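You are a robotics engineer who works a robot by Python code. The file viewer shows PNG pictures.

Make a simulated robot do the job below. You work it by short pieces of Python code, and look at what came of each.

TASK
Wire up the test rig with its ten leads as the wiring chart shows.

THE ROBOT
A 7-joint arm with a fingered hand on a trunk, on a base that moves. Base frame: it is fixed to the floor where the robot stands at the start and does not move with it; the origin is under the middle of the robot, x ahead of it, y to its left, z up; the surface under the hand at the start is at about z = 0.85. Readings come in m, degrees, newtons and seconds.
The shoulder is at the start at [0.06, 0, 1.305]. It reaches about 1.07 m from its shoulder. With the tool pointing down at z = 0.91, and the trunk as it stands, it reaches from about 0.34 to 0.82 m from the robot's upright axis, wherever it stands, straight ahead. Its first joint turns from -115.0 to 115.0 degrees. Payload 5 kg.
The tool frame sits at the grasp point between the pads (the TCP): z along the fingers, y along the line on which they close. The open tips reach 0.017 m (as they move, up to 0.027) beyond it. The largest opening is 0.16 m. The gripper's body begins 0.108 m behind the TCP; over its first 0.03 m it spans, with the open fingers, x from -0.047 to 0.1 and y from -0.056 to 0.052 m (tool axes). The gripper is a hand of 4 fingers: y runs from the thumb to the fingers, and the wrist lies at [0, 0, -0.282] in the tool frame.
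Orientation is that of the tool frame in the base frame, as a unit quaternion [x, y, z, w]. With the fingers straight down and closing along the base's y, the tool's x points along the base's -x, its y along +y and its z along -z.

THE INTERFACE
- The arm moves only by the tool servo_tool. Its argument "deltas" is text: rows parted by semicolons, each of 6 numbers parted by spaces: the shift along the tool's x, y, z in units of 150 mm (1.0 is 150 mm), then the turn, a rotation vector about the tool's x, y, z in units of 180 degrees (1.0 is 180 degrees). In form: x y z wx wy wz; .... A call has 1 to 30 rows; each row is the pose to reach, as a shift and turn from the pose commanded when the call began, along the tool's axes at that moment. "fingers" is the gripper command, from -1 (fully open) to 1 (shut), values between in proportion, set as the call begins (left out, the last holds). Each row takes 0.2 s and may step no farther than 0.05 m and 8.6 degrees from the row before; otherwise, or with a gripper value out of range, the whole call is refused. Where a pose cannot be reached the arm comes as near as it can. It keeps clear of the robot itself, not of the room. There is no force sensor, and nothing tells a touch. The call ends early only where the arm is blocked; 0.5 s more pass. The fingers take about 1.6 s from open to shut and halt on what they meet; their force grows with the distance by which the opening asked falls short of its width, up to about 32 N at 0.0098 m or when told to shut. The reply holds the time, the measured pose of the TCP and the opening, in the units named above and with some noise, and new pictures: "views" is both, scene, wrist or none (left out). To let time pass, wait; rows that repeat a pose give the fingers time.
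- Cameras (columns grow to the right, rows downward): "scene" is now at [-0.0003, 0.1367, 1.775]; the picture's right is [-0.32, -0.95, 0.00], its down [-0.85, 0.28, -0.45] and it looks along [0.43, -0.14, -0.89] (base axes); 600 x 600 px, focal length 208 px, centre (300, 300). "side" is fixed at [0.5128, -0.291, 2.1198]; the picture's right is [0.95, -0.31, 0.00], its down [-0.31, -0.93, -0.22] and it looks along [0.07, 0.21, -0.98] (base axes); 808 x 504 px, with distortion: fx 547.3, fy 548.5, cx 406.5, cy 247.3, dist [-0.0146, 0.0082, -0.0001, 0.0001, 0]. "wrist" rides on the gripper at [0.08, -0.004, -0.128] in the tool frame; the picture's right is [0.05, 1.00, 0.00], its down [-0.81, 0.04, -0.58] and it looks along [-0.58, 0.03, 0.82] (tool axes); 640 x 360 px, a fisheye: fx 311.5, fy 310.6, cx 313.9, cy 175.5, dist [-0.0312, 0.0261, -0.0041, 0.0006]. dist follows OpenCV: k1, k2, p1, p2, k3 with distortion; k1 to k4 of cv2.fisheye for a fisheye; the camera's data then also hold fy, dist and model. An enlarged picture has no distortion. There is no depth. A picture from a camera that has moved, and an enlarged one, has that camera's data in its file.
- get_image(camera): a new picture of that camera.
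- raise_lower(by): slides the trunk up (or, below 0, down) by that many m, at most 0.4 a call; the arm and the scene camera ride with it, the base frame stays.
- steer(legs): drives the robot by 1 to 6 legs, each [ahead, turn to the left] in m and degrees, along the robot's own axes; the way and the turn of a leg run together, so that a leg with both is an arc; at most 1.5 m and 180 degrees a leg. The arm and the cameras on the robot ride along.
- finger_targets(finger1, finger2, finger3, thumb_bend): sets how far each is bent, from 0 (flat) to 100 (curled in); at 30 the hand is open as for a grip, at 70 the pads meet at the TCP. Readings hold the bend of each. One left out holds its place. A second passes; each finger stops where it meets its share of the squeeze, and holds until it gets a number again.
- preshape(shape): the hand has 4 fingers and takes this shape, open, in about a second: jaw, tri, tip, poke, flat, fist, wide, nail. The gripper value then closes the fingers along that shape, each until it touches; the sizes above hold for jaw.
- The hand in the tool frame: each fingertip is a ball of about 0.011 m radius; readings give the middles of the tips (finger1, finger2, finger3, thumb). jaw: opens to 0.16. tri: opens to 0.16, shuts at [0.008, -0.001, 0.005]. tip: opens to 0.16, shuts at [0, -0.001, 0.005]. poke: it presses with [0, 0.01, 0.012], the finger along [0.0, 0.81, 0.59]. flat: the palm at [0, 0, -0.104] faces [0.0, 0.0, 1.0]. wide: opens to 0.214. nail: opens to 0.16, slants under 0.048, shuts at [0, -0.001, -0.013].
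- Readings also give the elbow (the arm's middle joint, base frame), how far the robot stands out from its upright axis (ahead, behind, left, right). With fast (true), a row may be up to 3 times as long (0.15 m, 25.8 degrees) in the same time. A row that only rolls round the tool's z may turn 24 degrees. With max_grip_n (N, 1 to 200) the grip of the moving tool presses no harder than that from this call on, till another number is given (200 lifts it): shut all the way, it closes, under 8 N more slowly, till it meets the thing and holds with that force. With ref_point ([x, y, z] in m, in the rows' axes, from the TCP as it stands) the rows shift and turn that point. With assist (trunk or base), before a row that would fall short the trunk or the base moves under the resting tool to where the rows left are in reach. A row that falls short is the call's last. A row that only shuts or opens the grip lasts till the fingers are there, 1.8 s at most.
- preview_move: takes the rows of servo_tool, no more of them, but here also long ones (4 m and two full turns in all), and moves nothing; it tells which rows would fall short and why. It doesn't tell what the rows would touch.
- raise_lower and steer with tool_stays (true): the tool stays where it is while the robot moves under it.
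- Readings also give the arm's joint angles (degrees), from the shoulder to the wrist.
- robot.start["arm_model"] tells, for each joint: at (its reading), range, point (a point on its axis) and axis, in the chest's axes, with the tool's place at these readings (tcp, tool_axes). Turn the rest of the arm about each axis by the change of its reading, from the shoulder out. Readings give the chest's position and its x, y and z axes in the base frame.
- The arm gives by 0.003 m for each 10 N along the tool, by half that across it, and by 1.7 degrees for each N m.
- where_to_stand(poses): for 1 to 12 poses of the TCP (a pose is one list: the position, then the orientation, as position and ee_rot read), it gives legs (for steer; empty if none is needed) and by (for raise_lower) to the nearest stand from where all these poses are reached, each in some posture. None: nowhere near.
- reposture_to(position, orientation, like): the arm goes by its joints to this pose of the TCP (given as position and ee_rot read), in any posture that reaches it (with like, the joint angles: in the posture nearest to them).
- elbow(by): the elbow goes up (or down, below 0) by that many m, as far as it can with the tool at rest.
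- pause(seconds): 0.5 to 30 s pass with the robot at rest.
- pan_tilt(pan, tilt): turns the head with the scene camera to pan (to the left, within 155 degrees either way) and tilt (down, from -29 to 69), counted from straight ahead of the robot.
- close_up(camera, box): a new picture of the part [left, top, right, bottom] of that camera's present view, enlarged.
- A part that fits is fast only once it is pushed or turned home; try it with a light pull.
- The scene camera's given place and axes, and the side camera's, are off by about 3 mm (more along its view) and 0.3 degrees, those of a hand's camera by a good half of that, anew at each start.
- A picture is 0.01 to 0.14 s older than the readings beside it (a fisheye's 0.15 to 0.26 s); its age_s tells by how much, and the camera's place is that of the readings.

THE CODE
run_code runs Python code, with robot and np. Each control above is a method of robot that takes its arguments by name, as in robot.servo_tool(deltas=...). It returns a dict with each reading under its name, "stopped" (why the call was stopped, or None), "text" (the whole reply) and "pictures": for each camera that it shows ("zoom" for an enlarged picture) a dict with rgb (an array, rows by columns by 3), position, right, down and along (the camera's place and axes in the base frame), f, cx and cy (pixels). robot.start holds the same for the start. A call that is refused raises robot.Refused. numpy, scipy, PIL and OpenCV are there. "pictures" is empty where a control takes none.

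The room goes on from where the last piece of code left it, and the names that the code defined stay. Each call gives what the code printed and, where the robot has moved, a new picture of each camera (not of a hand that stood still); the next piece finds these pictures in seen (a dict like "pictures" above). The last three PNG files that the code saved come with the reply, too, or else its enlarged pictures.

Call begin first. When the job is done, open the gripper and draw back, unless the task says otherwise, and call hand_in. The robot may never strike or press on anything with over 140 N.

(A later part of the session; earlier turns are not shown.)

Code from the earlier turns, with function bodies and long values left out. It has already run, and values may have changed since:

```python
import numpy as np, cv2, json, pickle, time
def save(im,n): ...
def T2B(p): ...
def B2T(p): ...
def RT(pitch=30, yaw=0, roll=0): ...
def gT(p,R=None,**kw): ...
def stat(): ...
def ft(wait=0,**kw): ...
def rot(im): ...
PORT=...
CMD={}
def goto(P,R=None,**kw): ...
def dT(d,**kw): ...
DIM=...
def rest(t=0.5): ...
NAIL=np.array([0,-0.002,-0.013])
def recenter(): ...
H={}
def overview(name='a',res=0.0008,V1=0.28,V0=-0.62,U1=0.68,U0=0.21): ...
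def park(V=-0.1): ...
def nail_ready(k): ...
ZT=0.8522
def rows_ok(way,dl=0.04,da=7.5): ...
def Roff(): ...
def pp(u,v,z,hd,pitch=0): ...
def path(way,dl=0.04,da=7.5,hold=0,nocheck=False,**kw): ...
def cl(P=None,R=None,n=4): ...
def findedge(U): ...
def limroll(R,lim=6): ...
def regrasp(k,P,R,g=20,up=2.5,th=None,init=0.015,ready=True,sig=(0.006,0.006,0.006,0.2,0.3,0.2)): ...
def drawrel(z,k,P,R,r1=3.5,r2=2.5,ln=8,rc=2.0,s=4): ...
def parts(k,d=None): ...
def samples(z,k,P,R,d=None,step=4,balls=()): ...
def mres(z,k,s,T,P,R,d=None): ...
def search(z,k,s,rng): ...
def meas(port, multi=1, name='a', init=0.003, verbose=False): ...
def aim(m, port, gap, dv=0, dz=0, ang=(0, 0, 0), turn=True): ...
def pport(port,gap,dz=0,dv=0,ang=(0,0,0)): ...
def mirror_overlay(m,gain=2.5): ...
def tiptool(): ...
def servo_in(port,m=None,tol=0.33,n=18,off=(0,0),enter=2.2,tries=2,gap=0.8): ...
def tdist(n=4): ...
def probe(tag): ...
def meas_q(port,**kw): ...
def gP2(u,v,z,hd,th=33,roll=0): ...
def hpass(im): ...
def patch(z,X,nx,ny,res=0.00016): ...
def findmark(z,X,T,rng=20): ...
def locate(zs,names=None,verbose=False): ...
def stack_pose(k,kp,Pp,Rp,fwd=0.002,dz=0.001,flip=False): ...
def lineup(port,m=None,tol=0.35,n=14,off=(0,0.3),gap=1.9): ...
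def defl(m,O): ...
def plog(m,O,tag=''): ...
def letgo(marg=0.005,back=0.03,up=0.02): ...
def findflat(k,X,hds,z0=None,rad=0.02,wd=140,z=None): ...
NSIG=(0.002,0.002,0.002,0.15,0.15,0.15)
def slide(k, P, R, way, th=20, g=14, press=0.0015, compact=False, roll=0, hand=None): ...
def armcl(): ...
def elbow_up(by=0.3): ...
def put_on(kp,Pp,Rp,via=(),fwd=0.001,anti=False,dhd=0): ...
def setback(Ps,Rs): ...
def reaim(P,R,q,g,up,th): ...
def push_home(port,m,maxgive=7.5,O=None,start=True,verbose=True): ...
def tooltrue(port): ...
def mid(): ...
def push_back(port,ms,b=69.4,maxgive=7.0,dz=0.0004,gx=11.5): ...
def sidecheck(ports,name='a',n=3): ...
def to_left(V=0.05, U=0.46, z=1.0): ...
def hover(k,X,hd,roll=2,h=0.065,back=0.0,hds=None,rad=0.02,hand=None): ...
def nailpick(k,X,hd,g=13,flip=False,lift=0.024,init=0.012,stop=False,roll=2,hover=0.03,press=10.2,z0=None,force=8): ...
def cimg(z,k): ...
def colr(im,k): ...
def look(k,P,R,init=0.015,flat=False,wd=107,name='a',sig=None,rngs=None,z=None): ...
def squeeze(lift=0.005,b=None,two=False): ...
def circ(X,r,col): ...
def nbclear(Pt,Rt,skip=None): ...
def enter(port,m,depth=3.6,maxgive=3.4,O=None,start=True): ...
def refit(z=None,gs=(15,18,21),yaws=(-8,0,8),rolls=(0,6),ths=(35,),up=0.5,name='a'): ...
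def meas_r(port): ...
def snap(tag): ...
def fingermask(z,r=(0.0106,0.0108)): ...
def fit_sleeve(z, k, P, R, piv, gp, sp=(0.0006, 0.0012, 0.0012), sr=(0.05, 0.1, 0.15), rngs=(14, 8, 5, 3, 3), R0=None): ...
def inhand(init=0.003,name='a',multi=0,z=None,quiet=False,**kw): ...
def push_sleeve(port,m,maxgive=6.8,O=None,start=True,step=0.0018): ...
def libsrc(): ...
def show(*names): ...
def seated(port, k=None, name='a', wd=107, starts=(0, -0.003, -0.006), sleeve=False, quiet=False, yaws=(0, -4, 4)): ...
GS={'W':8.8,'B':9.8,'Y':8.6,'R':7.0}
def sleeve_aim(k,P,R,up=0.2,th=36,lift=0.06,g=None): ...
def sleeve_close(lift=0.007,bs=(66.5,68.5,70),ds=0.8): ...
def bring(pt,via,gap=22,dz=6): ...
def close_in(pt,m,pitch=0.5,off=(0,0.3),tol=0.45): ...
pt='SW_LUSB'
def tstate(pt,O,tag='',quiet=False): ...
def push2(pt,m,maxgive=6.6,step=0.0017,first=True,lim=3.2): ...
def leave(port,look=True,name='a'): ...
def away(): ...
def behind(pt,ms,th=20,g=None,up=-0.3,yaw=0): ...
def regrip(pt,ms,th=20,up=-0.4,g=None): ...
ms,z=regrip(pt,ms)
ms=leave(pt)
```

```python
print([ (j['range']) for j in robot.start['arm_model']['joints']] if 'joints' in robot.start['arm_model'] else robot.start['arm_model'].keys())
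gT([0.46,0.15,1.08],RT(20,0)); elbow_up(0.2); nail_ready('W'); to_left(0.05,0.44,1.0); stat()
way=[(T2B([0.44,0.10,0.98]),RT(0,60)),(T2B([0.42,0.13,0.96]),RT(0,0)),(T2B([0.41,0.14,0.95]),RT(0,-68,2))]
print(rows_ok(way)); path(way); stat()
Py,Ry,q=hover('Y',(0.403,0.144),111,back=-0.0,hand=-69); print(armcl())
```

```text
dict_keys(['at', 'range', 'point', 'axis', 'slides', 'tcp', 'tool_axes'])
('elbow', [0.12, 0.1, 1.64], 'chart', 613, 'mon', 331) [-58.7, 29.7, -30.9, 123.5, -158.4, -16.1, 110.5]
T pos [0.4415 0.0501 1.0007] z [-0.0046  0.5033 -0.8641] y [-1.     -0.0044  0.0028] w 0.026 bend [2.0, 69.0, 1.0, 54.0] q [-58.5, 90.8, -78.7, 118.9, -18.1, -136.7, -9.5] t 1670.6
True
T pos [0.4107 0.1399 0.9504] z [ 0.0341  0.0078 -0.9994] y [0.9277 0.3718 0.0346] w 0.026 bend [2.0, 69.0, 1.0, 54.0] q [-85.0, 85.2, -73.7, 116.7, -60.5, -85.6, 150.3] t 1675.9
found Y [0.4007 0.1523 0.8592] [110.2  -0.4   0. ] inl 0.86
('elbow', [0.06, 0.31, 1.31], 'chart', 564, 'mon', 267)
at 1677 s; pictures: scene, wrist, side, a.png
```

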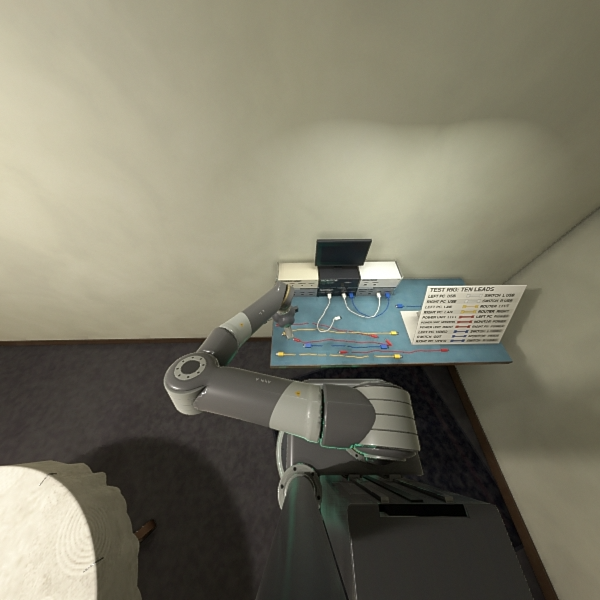

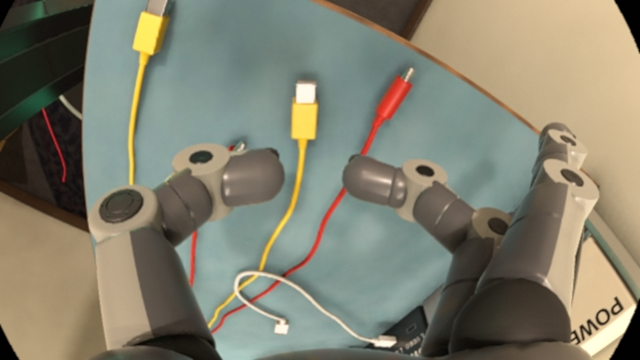

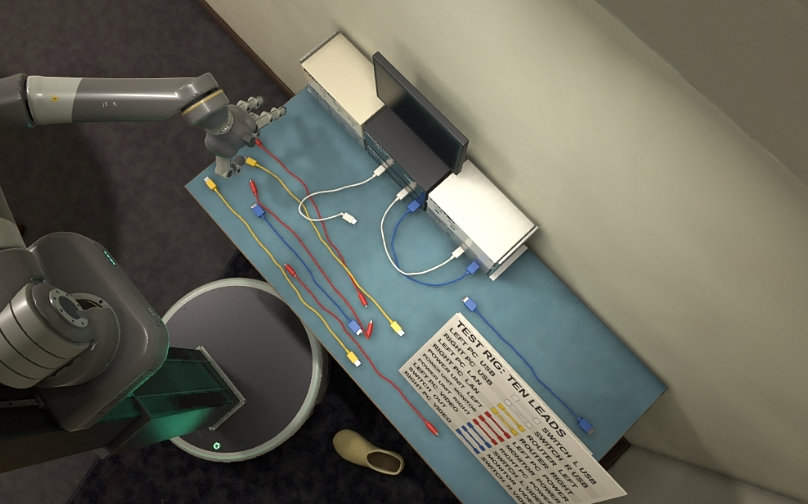

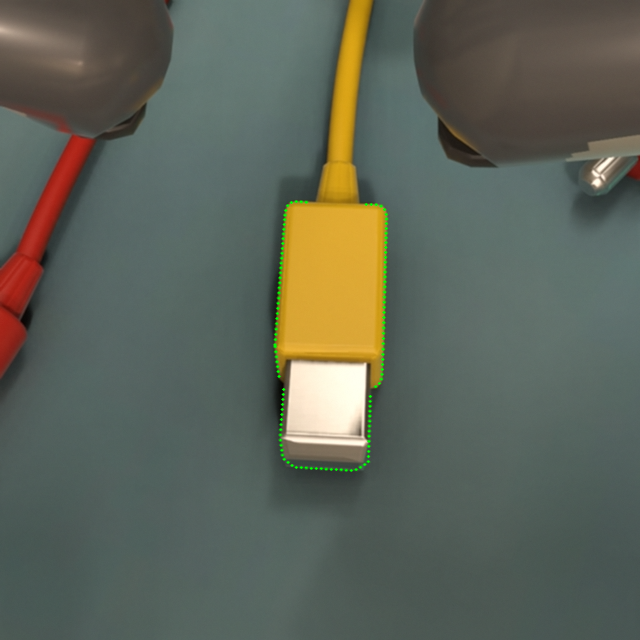

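```python
R=RT(0,100,2); way=[(T2B([0.43,0.10,0.95]),RT(0,0)),(T2B([0.46,-0.03,0.95]),RT(0,70)),(T2B([0.483,-0.119,ZT+0.075])-R@NAIL,R)]
print(rows_ok(way)); path(way); rest(); recenter(); stat(); print(armcl())
ok=nailpick('W',(0.4855,-0.132),-80,g=13,flip=True); print(ok, armcl())
```

```text
True
T pos [ 0.4817 -0.1175  0.9135] z [-0.0291 -0.0048 -0.9996] y [-0.9853 -0.168   0.0295] w 0.026 bend [2.0, 69.0, 1.0, 54.0] q [-52.6, 104.2, -82.0, 108.0, -41.9, -106.4, -33.5] t 1683.1
('elbow', [0.25, 0.19, 1.22], 'chart', 304, 'mon', 137)
found W [ 0.488  -0.1337  0.8578] [-76.3   0.7  -0.1] inl 0.86
[-12.6   0.5   5.9] h 10.3 inl 0.91
   in hand [-12.9  -2.1  -8.7] [-179.9   -0.3   13.7] inl 0.77 sc 94 T [ 0.4881 -0.1333  0.879 ] [-76.3  -0.1  11.6]
gap 31.6 [14.0, 73.0, 16.0, 59.0]
True ('elbow', [0.26, 0.19, 1.22], 'chart', 297, 'mon', 136)
at 1693 s; pictures: scene, wrist, side, a.png
```

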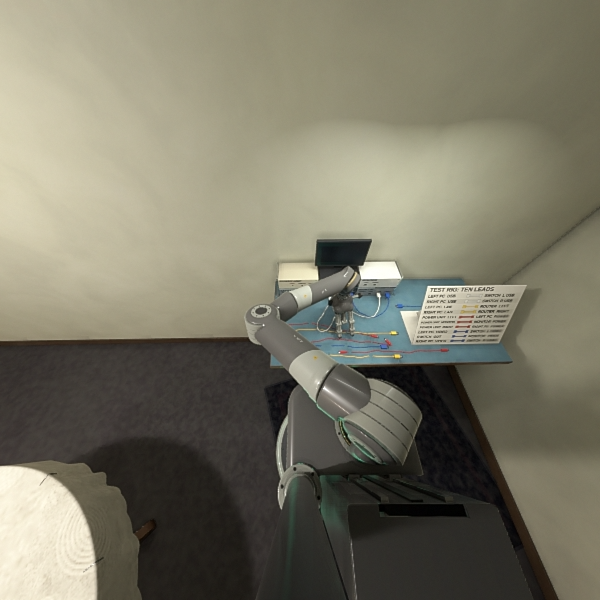

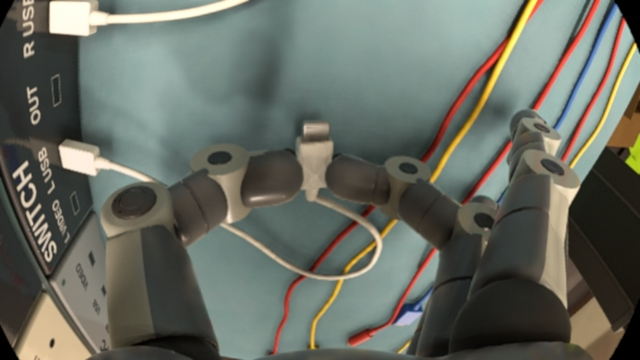

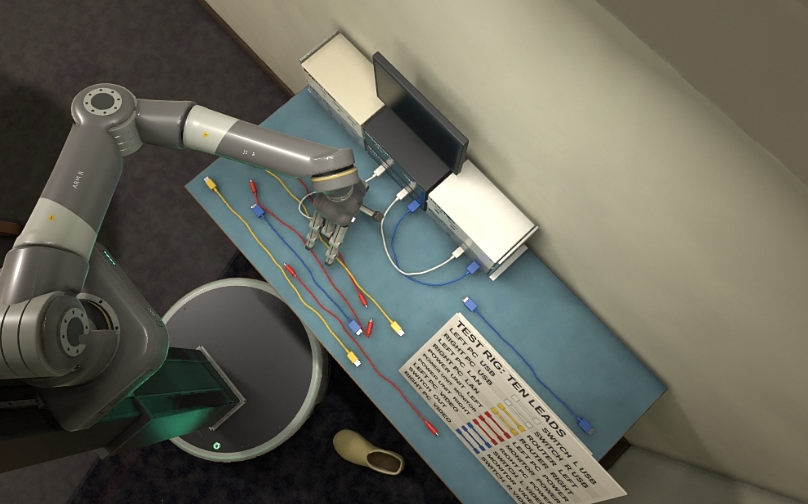

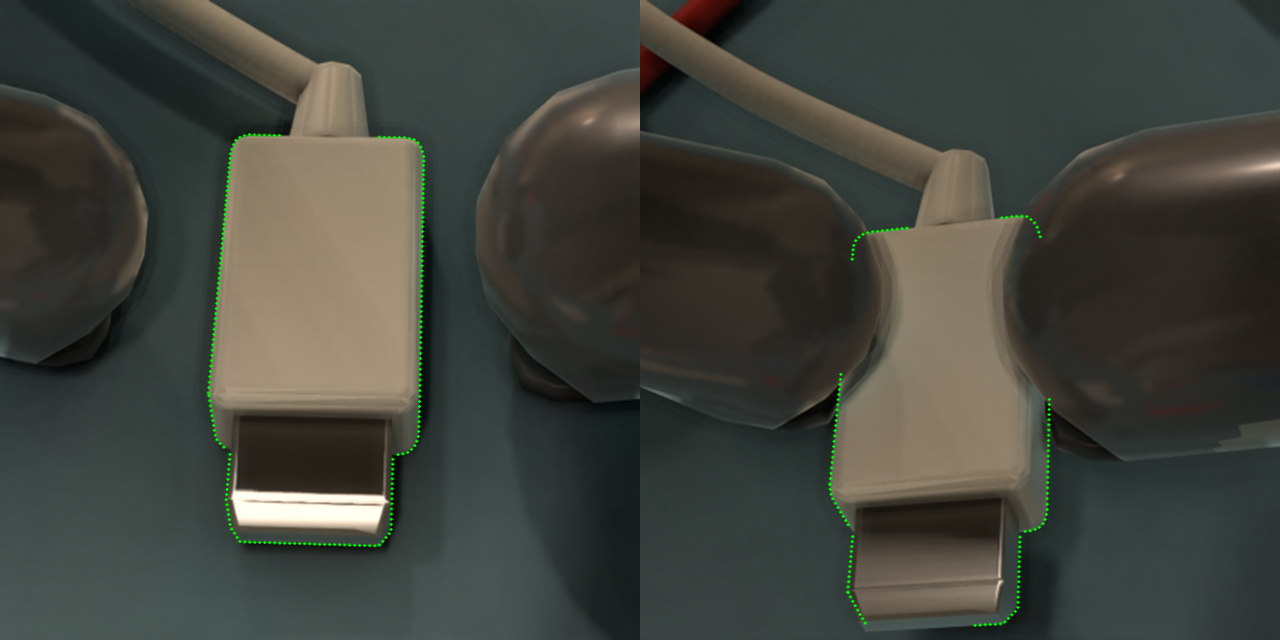

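```python
way=[pp(0.42,-0.14,0.892,-110),pp(0.34,-0.09,0.895,-170),pp(0.34,0.05,0.895,-215)]
print(rows_ok(way,dl=0.025,da=6)); path(way,dl=0.025,da=6); rest(); q=inhand(init=0.005,sig=NSIG); stat()
if q['inl']>0.5: P,R=put_on('Y',Py,Ry,via=[pp(0.385,0.13,0.885,-240)],fwd=0.001)
```

```text
True
   in hand [-12.2  -1.7  -7.7] [179.9  -1.3  13.3] inl 0.67 sc 79 T [0.3433 0.0504 0.8933] [145.3   0.7  -0.4]
T pos [0.3518 0.0452 0.891 ] z [ 0.1266  0.1998 -0.9716] y [0.5546 0.7978 0.2363] w 0.1168 bend [14.0, 73.0, 16.0, 59.0] q [-63.8, 69.8, -50.1, 134.6, -45.0, -66.8, 65.4] t 1698.9
   in hand [-12.7  -2.1  -8.3] [-179.8   -0.4   13.9] inl 0.76 sc 110 T [0.4024 0.1516 0.8727] [110.5   0.1   0.1]
   in hand [-12.8  -2.2  -8.4] [-179.7   -0.3   14.1] inl 0.83 sc 108 T [0.4003 0.1541 0.8722] [110.5  -0.1   0.3]
plug W T [0.4008 0.1544 0.8716] ypr [109.9   0.2   0.3] inl 0.94 n 245
moved [-0.1 -0.8  1.1] -0.3
at 1709 s; pictures: scene, wrist, side, a.png
```

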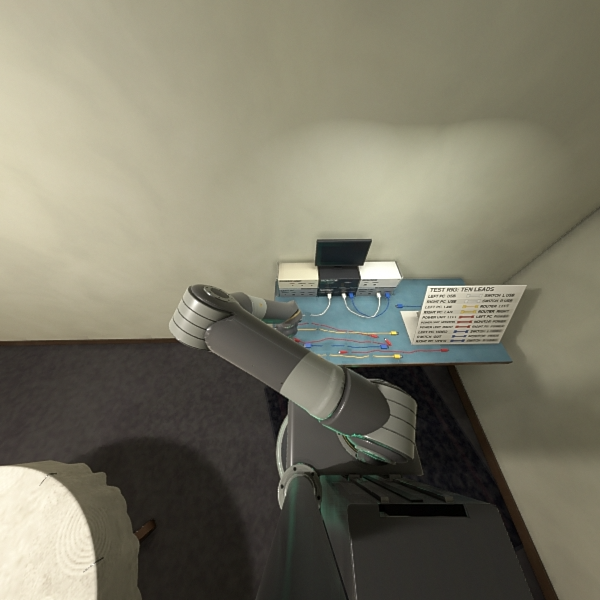

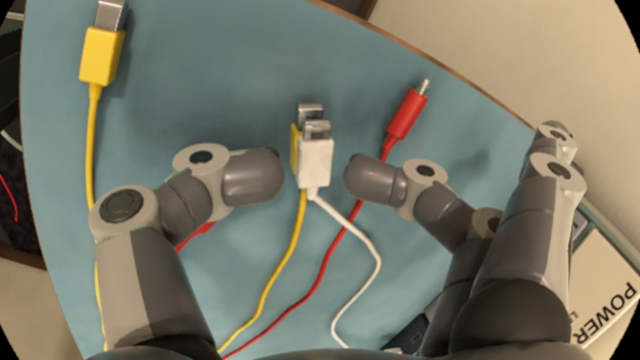

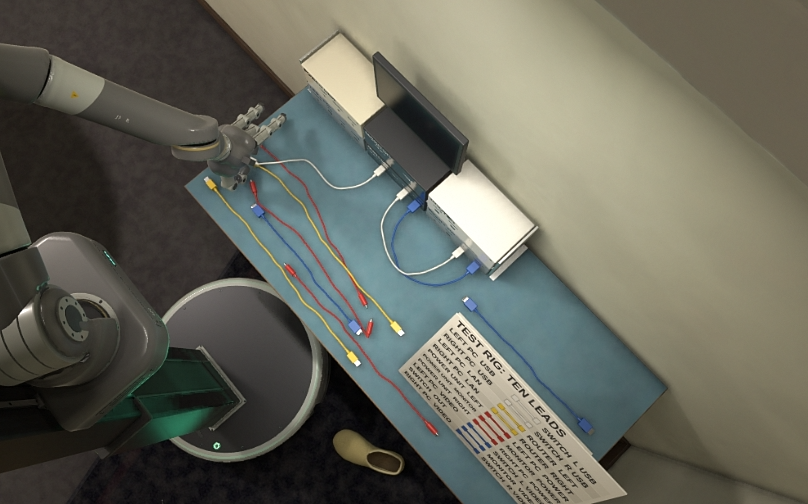

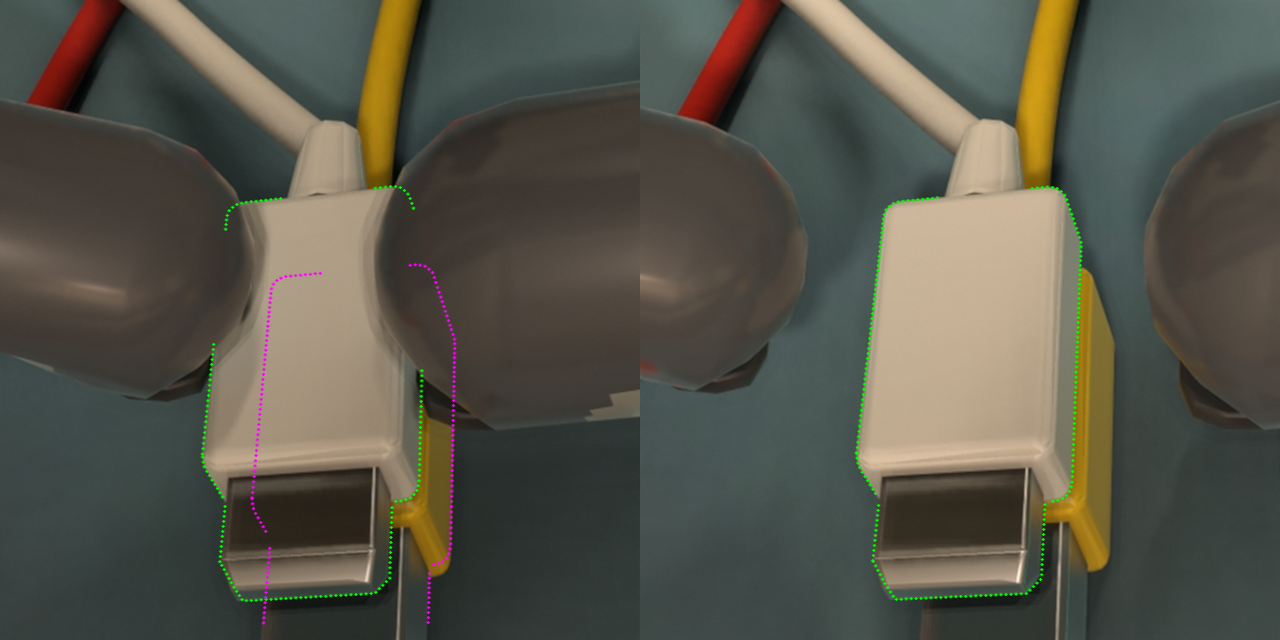

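```python
dT([0,0,0.07],dl=0.02)
way=[(T2B([0.41,0.13,0.965]),RT(0,0)),(T2B([0.415,0.12,0.965]),RT(10,70)),(T2B([0.415,0.12,0.96]),RT(18,110))]
print(rows_ok(way)); path(way); stat()
sleeve_aim('W',P,R,th=18,up=-0.2,lift=0); print(armcl())
```

```text
True
T pos [0.4167 0.1181 0.96  ] z [-0.1132  0.2862 -0.9515] y [-0.9376 -0.3476  0.0069] w 0.0259 bend [2.0, 69.0, 2.0, 54.0] q [-56.3, 59.5, -50.1, 115.2, -79.3, -71.1, -47.0] t 1716.1
hand [0.0, 63.0, 100.0, 63.0] (array([0.0006, 0.025 , 0.0057]), array([-0.0004, -0.0269,  0.0039]))
plug W T [0.4002 0.1552 0.8719] ypr [109.8   0.4  -0. ] inl 0.91 n 192
plug W T [0.4008 0.1542 0.8709] ypr [109.9   0.5   0. ] inl 0.92 n 187
plug W T [0.4015 0.1544 0.8694] ypr [109.8   0.6  -0. ] inl 0.93 n 184
(array([-34.8049,  -1.1723,   0.2306]), array([-0.1, 17.8, -0.2])) [(5.8, 'f2', 'table'), (6.8, 'th', 'table'), (16.5, 'f1', 'table')]
plug W T [0.4012 0.1546 0.8701] ypr [109.7   0.5   0. ] inl 0.91 n 182
(array([-34.64  ,   0.4015,   0.0742]), array([-0.2, 17.8, -0.2])) [0.5621 1.4359 1.0517]
('elbow', [0.23, 0.2, 1.43], 'chart', 458, 'mon', 193)
at 1730 s; pictures: scene, wrist, side, a.png
```

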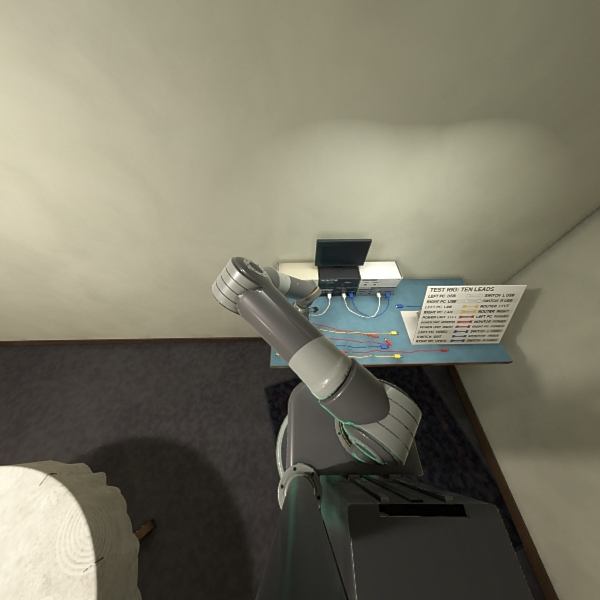

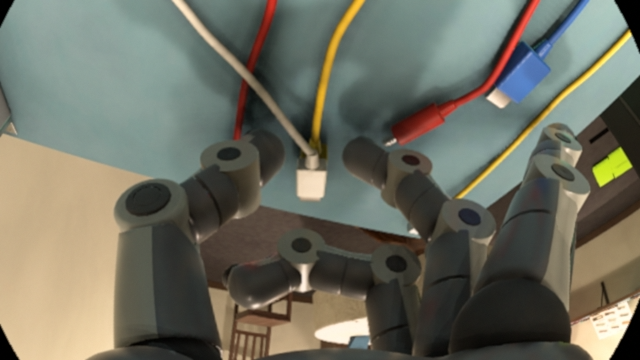

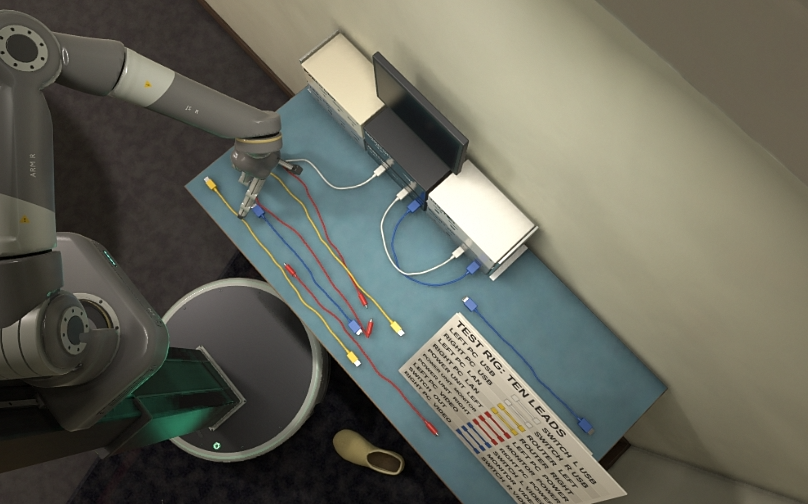

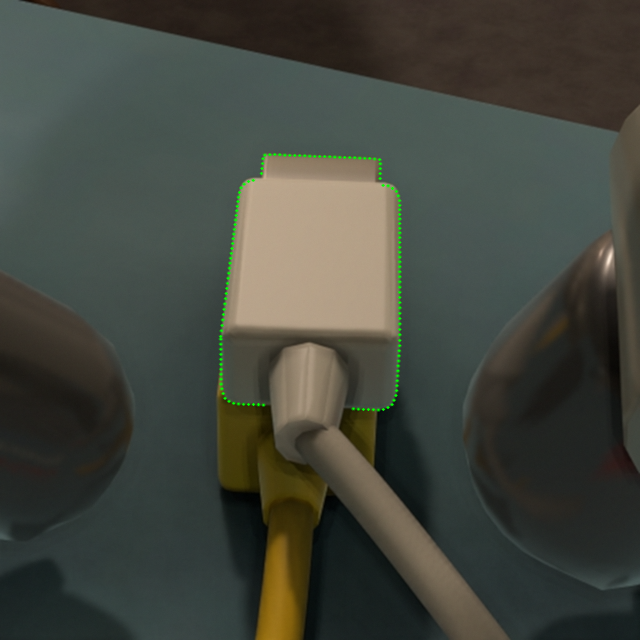

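```python
q=sleeve_close()
```

```text
d 24.1 25.0 [-0.4 13.8  5.9] [ -0.3 -11.    2.4]
   in hand [-35.6  -2.4  -1.6] [ 0.2 17.8  6.2] inl 0.70 sc 141 n 176 T [0.3968 0.1561 0.879 ] [109.5   0.5  -6.2]
at 1736 s; pictures: scene, wrist, side, a.png
```

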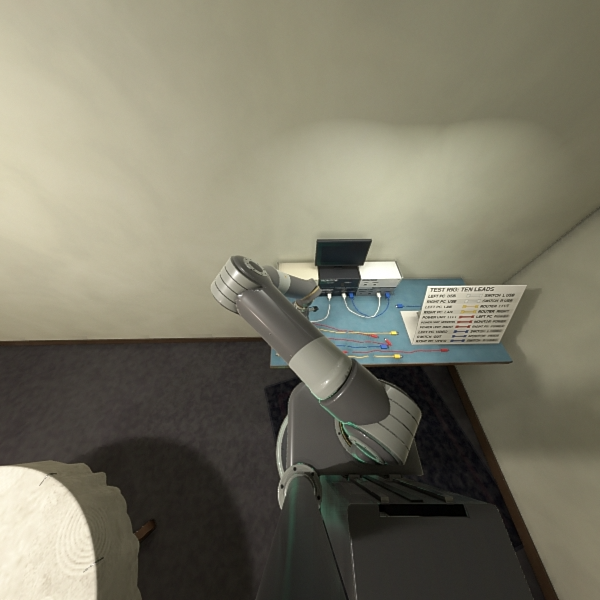

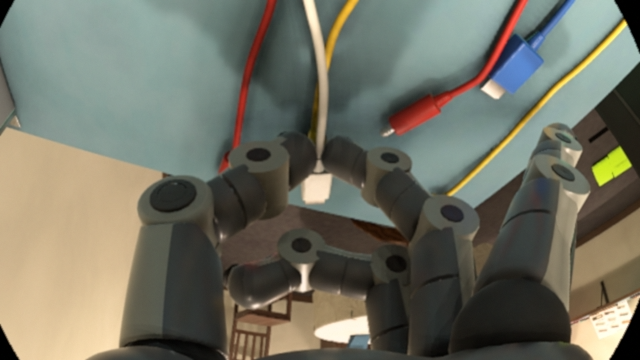

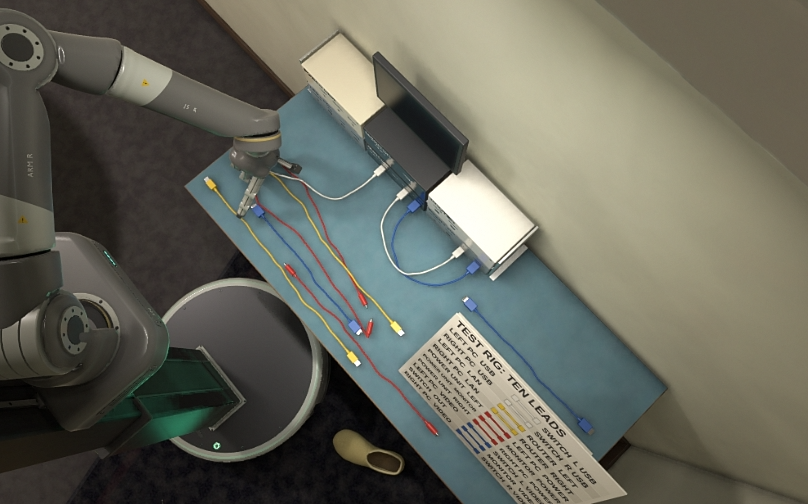

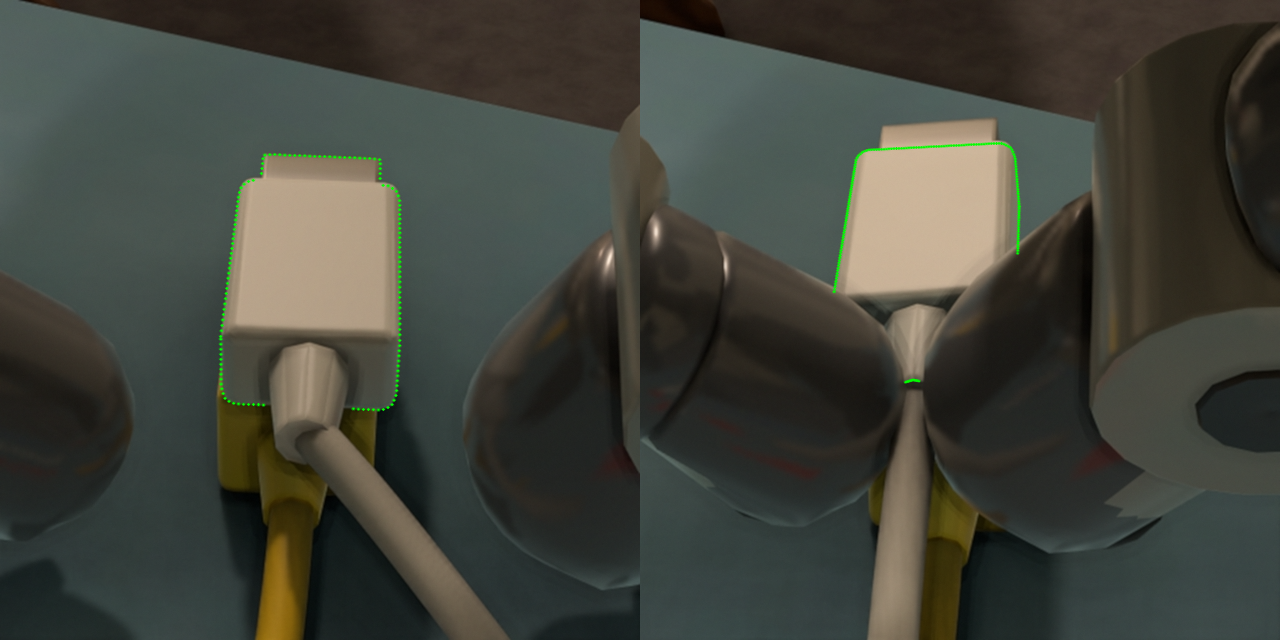

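```python
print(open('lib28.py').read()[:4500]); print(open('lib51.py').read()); show('cimg','colr')
```

```text
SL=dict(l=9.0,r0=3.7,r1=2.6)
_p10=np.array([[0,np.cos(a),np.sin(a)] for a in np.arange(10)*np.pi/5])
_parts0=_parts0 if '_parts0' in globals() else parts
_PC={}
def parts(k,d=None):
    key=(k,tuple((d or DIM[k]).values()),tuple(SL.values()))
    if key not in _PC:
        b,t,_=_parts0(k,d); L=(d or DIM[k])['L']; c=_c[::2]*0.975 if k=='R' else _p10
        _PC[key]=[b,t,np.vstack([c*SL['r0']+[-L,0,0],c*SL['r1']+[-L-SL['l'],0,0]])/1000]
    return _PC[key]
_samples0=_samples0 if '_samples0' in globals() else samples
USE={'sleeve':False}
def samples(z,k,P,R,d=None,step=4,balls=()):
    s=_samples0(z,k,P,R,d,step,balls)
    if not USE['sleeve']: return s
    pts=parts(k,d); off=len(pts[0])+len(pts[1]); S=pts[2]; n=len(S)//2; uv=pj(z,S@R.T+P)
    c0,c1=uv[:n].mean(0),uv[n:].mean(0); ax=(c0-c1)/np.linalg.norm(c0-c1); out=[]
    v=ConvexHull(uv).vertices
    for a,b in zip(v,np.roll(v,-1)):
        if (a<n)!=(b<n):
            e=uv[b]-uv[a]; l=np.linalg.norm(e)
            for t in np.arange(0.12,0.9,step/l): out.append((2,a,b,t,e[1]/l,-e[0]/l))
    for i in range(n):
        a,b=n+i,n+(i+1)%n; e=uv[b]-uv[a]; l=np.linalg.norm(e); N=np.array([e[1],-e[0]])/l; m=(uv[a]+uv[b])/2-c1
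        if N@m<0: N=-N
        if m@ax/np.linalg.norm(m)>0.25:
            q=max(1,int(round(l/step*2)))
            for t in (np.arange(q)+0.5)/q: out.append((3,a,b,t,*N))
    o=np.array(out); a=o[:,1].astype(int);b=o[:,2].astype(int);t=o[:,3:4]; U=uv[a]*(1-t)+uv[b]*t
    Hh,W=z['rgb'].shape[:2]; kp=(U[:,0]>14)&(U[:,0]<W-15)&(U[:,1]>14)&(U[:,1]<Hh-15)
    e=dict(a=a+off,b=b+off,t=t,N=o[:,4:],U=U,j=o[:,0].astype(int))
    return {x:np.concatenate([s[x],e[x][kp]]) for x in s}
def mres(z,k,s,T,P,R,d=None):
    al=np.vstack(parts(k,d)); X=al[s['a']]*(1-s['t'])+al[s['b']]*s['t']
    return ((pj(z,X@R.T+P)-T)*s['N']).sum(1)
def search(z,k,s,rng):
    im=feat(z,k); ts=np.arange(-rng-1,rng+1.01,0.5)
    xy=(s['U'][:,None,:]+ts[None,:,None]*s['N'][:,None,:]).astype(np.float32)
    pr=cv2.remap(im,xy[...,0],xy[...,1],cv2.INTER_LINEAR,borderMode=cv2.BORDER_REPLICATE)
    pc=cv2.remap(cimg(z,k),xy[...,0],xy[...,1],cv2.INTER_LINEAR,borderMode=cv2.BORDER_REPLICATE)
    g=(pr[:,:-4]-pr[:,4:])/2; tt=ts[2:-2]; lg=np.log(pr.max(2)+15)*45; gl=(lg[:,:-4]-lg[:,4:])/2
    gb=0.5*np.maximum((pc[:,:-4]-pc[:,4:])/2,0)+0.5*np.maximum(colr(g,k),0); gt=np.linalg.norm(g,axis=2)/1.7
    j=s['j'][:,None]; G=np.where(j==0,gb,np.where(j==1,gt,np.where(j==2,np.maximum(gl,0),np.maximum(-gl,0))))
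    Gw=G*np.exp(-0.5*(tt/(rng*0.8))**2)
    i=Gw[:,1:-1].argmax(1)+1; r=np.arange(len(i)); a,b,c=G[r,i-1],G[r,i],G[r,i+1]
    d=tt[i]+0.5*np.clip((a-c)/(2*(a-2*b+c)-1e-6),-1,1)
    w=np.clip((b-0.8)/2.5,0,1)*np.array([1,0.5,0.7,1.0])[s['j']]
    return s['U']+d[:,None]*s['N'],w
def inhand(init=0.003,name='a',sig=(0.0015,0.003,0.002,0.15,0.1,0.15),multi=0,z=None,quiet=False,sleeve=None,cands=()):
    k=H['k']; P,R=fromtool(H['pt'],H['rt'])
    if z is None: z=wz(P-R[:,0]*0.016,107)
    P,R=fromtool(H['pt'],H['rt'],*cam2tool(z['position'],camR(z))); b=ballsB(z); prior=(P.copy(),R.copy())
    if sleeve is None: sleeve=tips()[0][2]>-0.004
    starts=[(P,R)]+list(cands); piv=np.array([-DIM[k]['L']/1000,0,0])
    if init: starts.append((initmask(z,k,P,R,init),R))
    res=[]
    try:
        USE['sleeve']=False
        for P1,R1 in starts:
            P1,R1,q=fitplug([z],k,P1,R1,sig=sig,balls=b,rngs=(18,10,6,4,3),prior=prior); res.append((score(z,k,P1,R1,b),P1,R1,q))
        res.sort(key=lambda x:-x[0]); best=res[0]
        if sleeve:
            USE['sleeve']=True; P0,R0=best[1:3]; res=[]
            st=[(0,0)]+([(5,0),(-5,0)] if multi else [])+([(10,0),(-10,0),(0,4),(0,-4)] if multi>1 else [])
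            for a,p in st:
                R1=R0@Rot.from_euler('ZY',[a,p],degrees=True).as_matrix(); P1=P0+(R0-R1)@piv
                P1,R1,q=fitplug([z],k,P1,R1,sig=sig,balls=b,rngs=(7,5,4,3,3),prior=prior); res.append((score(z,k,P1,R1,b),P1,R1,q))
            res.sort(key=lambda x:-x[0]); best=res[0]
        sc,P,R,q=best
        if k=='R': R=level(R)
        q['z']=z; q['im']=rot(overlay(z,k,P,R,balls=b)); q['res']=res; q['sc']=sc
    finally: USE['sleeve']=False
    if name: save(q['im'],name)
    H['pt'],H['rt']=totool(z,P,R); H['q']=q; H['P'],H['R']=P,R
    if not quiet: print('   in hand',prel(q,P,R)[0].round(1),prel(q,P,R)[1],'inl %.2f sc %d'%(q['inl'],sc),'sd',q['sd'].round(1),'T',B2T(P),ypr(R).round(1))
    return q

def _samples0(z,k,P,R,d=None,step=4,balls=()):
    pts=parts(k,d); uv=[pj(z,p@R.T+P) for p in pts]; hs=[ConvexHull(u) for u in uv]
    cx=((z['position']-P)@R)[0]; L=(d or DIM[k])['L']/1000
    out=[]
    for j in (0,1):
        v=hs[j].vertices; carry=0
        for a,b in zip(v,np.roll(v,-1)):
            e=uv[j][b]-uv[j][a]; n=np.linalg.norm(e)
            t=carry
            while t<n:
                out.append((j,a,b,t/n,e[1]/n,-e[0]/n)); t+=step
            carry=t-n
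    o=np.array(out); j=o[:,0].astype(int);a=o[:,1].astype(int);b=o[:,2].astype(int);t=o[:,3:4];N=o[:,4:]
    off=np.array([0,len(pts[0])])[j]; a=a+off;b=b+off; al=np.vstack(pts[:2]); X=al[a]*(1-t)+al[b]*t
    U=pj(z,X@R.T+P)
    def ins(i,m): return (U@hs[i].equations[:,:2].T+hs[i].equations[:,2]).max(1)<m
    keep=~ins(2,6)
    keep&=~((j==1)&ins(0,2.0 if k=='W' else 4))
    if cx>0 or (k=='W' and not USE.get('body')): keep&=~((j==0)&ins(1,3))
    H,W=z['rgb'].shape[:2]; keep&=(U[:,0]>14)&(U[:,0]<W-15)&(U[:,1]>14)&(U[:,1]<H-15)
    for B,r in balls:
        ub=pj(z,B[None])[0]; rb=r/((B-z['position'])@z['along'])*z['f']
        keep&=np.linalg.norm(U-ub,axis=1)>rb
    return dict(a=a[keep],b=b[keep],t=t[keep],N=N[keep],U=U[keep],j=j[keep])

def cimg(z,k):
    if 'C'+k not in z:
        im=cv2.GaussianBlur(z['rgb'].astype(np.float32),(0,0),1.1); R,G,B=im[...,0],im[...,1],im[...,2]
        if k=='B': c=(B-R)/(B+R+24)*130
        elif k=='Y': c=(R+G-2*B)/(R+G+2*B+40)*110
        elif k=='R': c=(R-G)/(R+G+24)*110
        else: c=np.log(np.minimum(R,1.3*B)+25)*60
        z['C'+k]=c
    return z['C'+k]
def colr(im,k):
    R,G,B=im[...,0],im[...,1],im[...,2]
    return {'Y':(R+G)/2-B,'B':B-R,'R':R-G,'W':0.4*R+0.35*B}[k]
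at 1736 s; pictures: none, as the robot has not moved
```

```python
pt='LPC_USB'
m=bring(pt,[pp(0.405,0.145,0.90,104),pp(0.48,0.115,0.905,45),pp(0.55,0.07,0.90,8)]); im1=m['im']
m=close_in(pt,m); print(m['tip'].round(1),m['rel'].round(1),cl(n=3)); save(np.hstack([im1,m['im']]),'a')
```

```text
('elbow', [0.27, 0.15, 1.46], 'chart', 441, 'mon', 154)
LPC_USB tip [-18.8   1.8   6.5] sh [-27.5   1.9   6.3] ypr [-0.3 -0.9 -2.4] | hand [-36.1  -2.7  -0.6] [ 0.6 17.2  8.7] inl 0.96 n 20 e 2.7
LPC_USB tip [-8.5 -1.1 -0.3] sh [-17.2  -1.1  -0.4] ypr [-0.2 -0.  -0.3] | hand [-36.2  -2.8  -0.4] [ 0.8 17.1  8.9] inl 0.97 n 19 e 3.0
lineup 4 [[-2.5, -0.6, 0.3], [-2.3, -0.4, 1.1], [-2.5, -0.0, 0.3]] [-0.2  1.   0.2]
[(np.float64(78.2), 'th', 'SW_LUSB'), (np.float64(106.6), 'f3', 'SW_LUSB'), (np.float64(142.4), 'f2', 'SW_LUSB')]
[-2.5 -0.   0.6] [-36.2  -2.8  -0.4   0.9  16.9   8.9] [(14.2, 'th', 'table'), (15.8, 'f2', 'table'), (19.3, 'f3', 'rig')]
at 1747 s; pictures: scene, wrist, side, a.png
```

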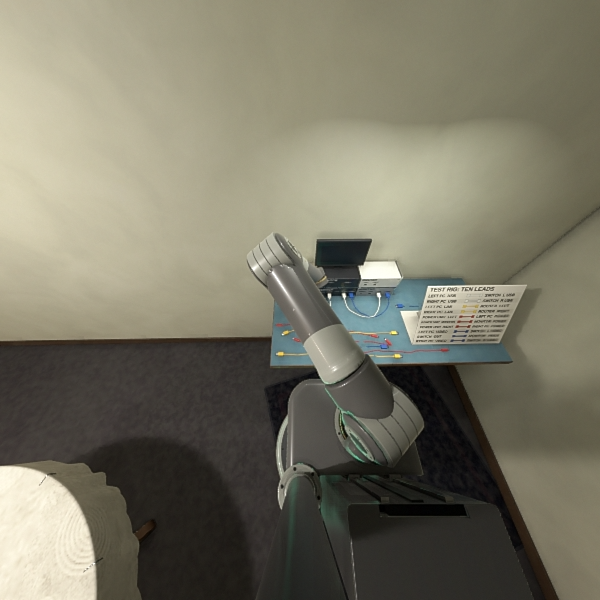

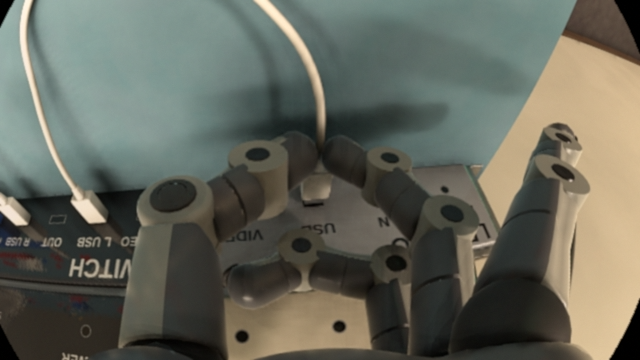

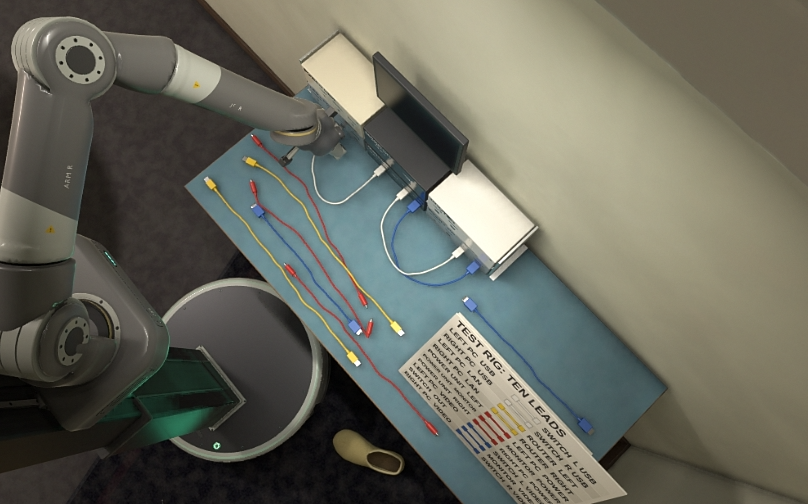

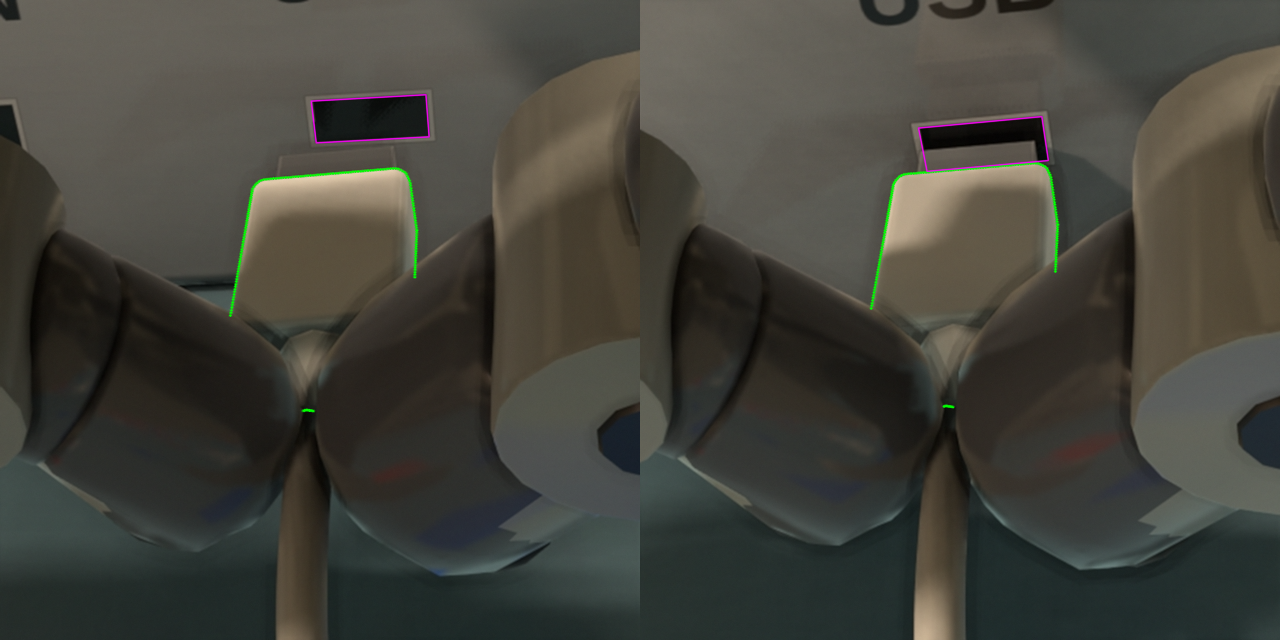

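```python
why,dep=push2(pt,m)
```

```text
start pinch [-47.3  -2.7   0.9] mid [-47.2  -0.5   2.2] give [-0.3 -0.   0. ] tips [13.8  5.9] [-11.    2.4]
  depth 1.2 pinch [-43.6  -1.6   0.3] mid [0.6 1.5] give [-0.9  1.1 -0.6] tips [13.8  5.9] [-11.    2.4]
  depth 1.9 pinch [-42.9  -2.    0.2] mid [0.8 1. ] give [-2.   0.7 -0.7] tips [13.8  5.9] [-10.    3.3]
  depth 2.5 pinch [-42.3  -2.    0.5] mid [0.8 1.3] give [-3.1  0.7 -0.4] tips [13.8  5.9] [-10.    3.3]
  depth 4.2 pinch [-40.6  -1.6   0.3] mid [-1.7  0.7] give [-3.   1.1 -0.6] tips [10.7  6.6] [-12.8   2.5]
  depth 4.8 pinch [-40.   -1.4  -0.1] mid [-1.1  0.4] give [-4.2  1.3 -0.9] tips [10.7  6.6] [-11.8   2.4]
  depth 5.5 pinch [-39.3  -1.4   0.3] mid [-1.6 -0.4] give [-5.1  1.3 -0.5] tips [10.7  5.9] [-13.3   5.7]
  depth 6.2 pinch [-38.6  -2.2   0.5] mid [-1.3  0.6] give [-6.2  0.5 -0.3] tips [11.8  7.7] [-12.    2.9]
  depth 6.3 pinch [-38.5  -2.2   0.2] mid [-1.3  0.3] give [-7.7  0.5 -0.6] tips [11.8  7.7] [-12.    2.9]
full force
relaxed pinch [-39.8  -1.8   0.3] mid [-39.8   1.7   1.8] give [-2.2  0.7 -0.3] tips [11.3  8.6] [-5.9 -0.5]
depth 5.0 of 8.7
at 1759 s; pictures: scene, wrist, side, a.png, b.png
```

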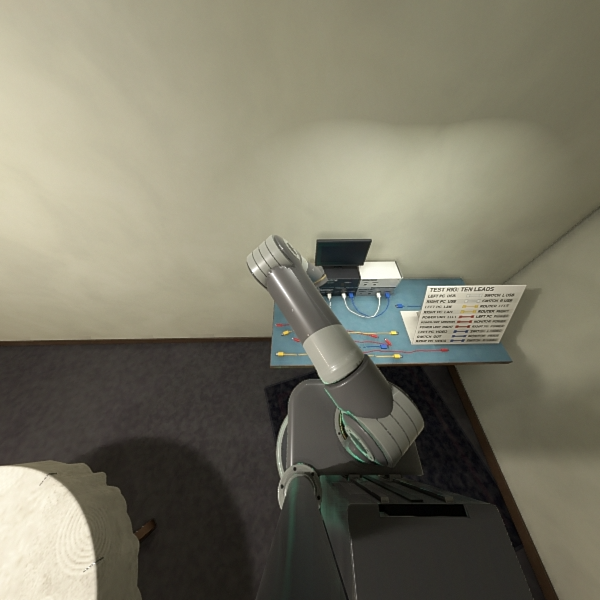

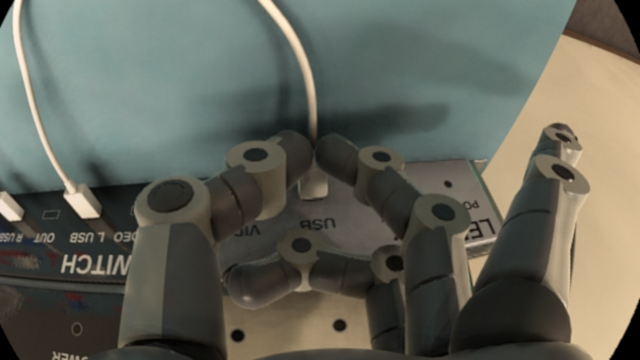

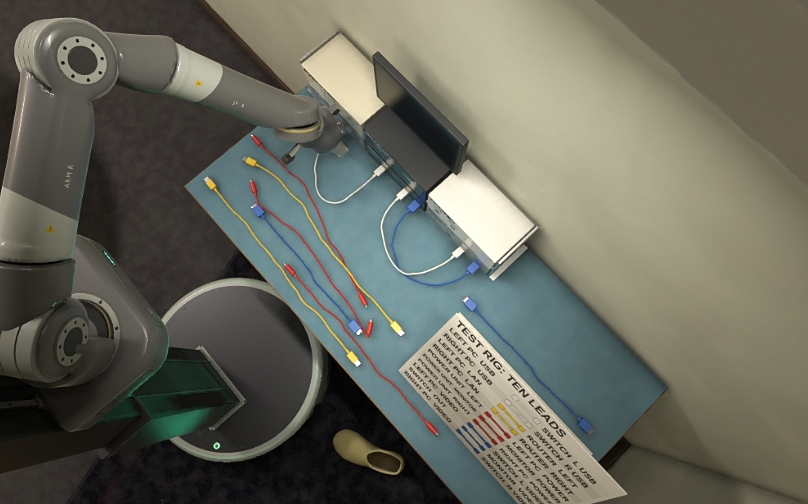

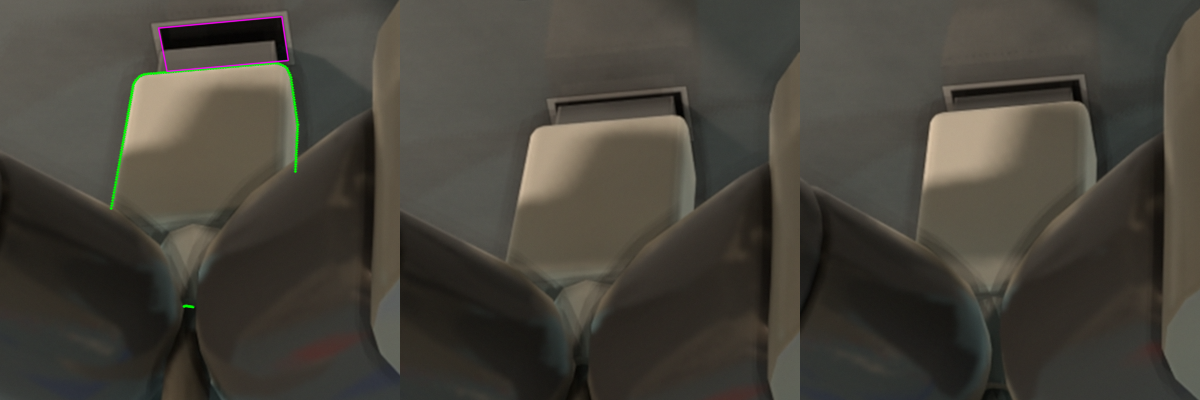

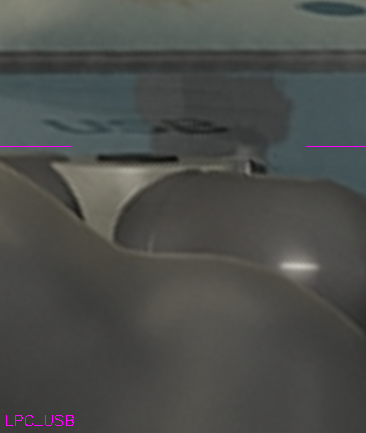

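```python
ft(0.5,finger2=65,thumb_bend=64); rest(); H['sleeve']=0
dT([-0.002,0,0],hold=1); rest()
ms=seated(pt,starts=(-0.005,-0.003,-0.007)); im1=ms['im']
ms,z=regrip(pt,ms,th=18,up=-0.6); save(np.hstack([im1,rot(z['rgb'])]),'a')
```

```text
LPC_USB shoulder [-4.5 -0.8  0.1] [ 5.5 -4.4 -0.4] hand [-34.9   2.8   2.4  -5.6  11.7   9.1] inl 0.80
LPC_USB shoulder [-4.  -0.9 -0.2] [ 5.4 -4.7 -0.5] hand [-35.1  -0.9  -0.4  -5.5  13.4  -0.1] inl 0.79
LPC_USB shoulder [-4.  -0.9 -0.2] [ 5.4 -4.6 -0.5] hand [-34.9   0.4  -0.6  -5.4  13.5  -0.1] inl 0.79
gripped pinch [-39.5  -3.7  -3.5] mid [-39.4  -3.3  -3.8] give [-0. -0.  0.] tips [11.6  7. ] [-12.7   3.6]
levelled pinch [-40.   -0.7   0.5] mid [-39.9  -0.2   0.2] give [-0.5 -0.2  0.1] tips [11.6  7. ] [-12.7   3.6]
at 1770 s; pictures: scene, wrist, side, a.png
```

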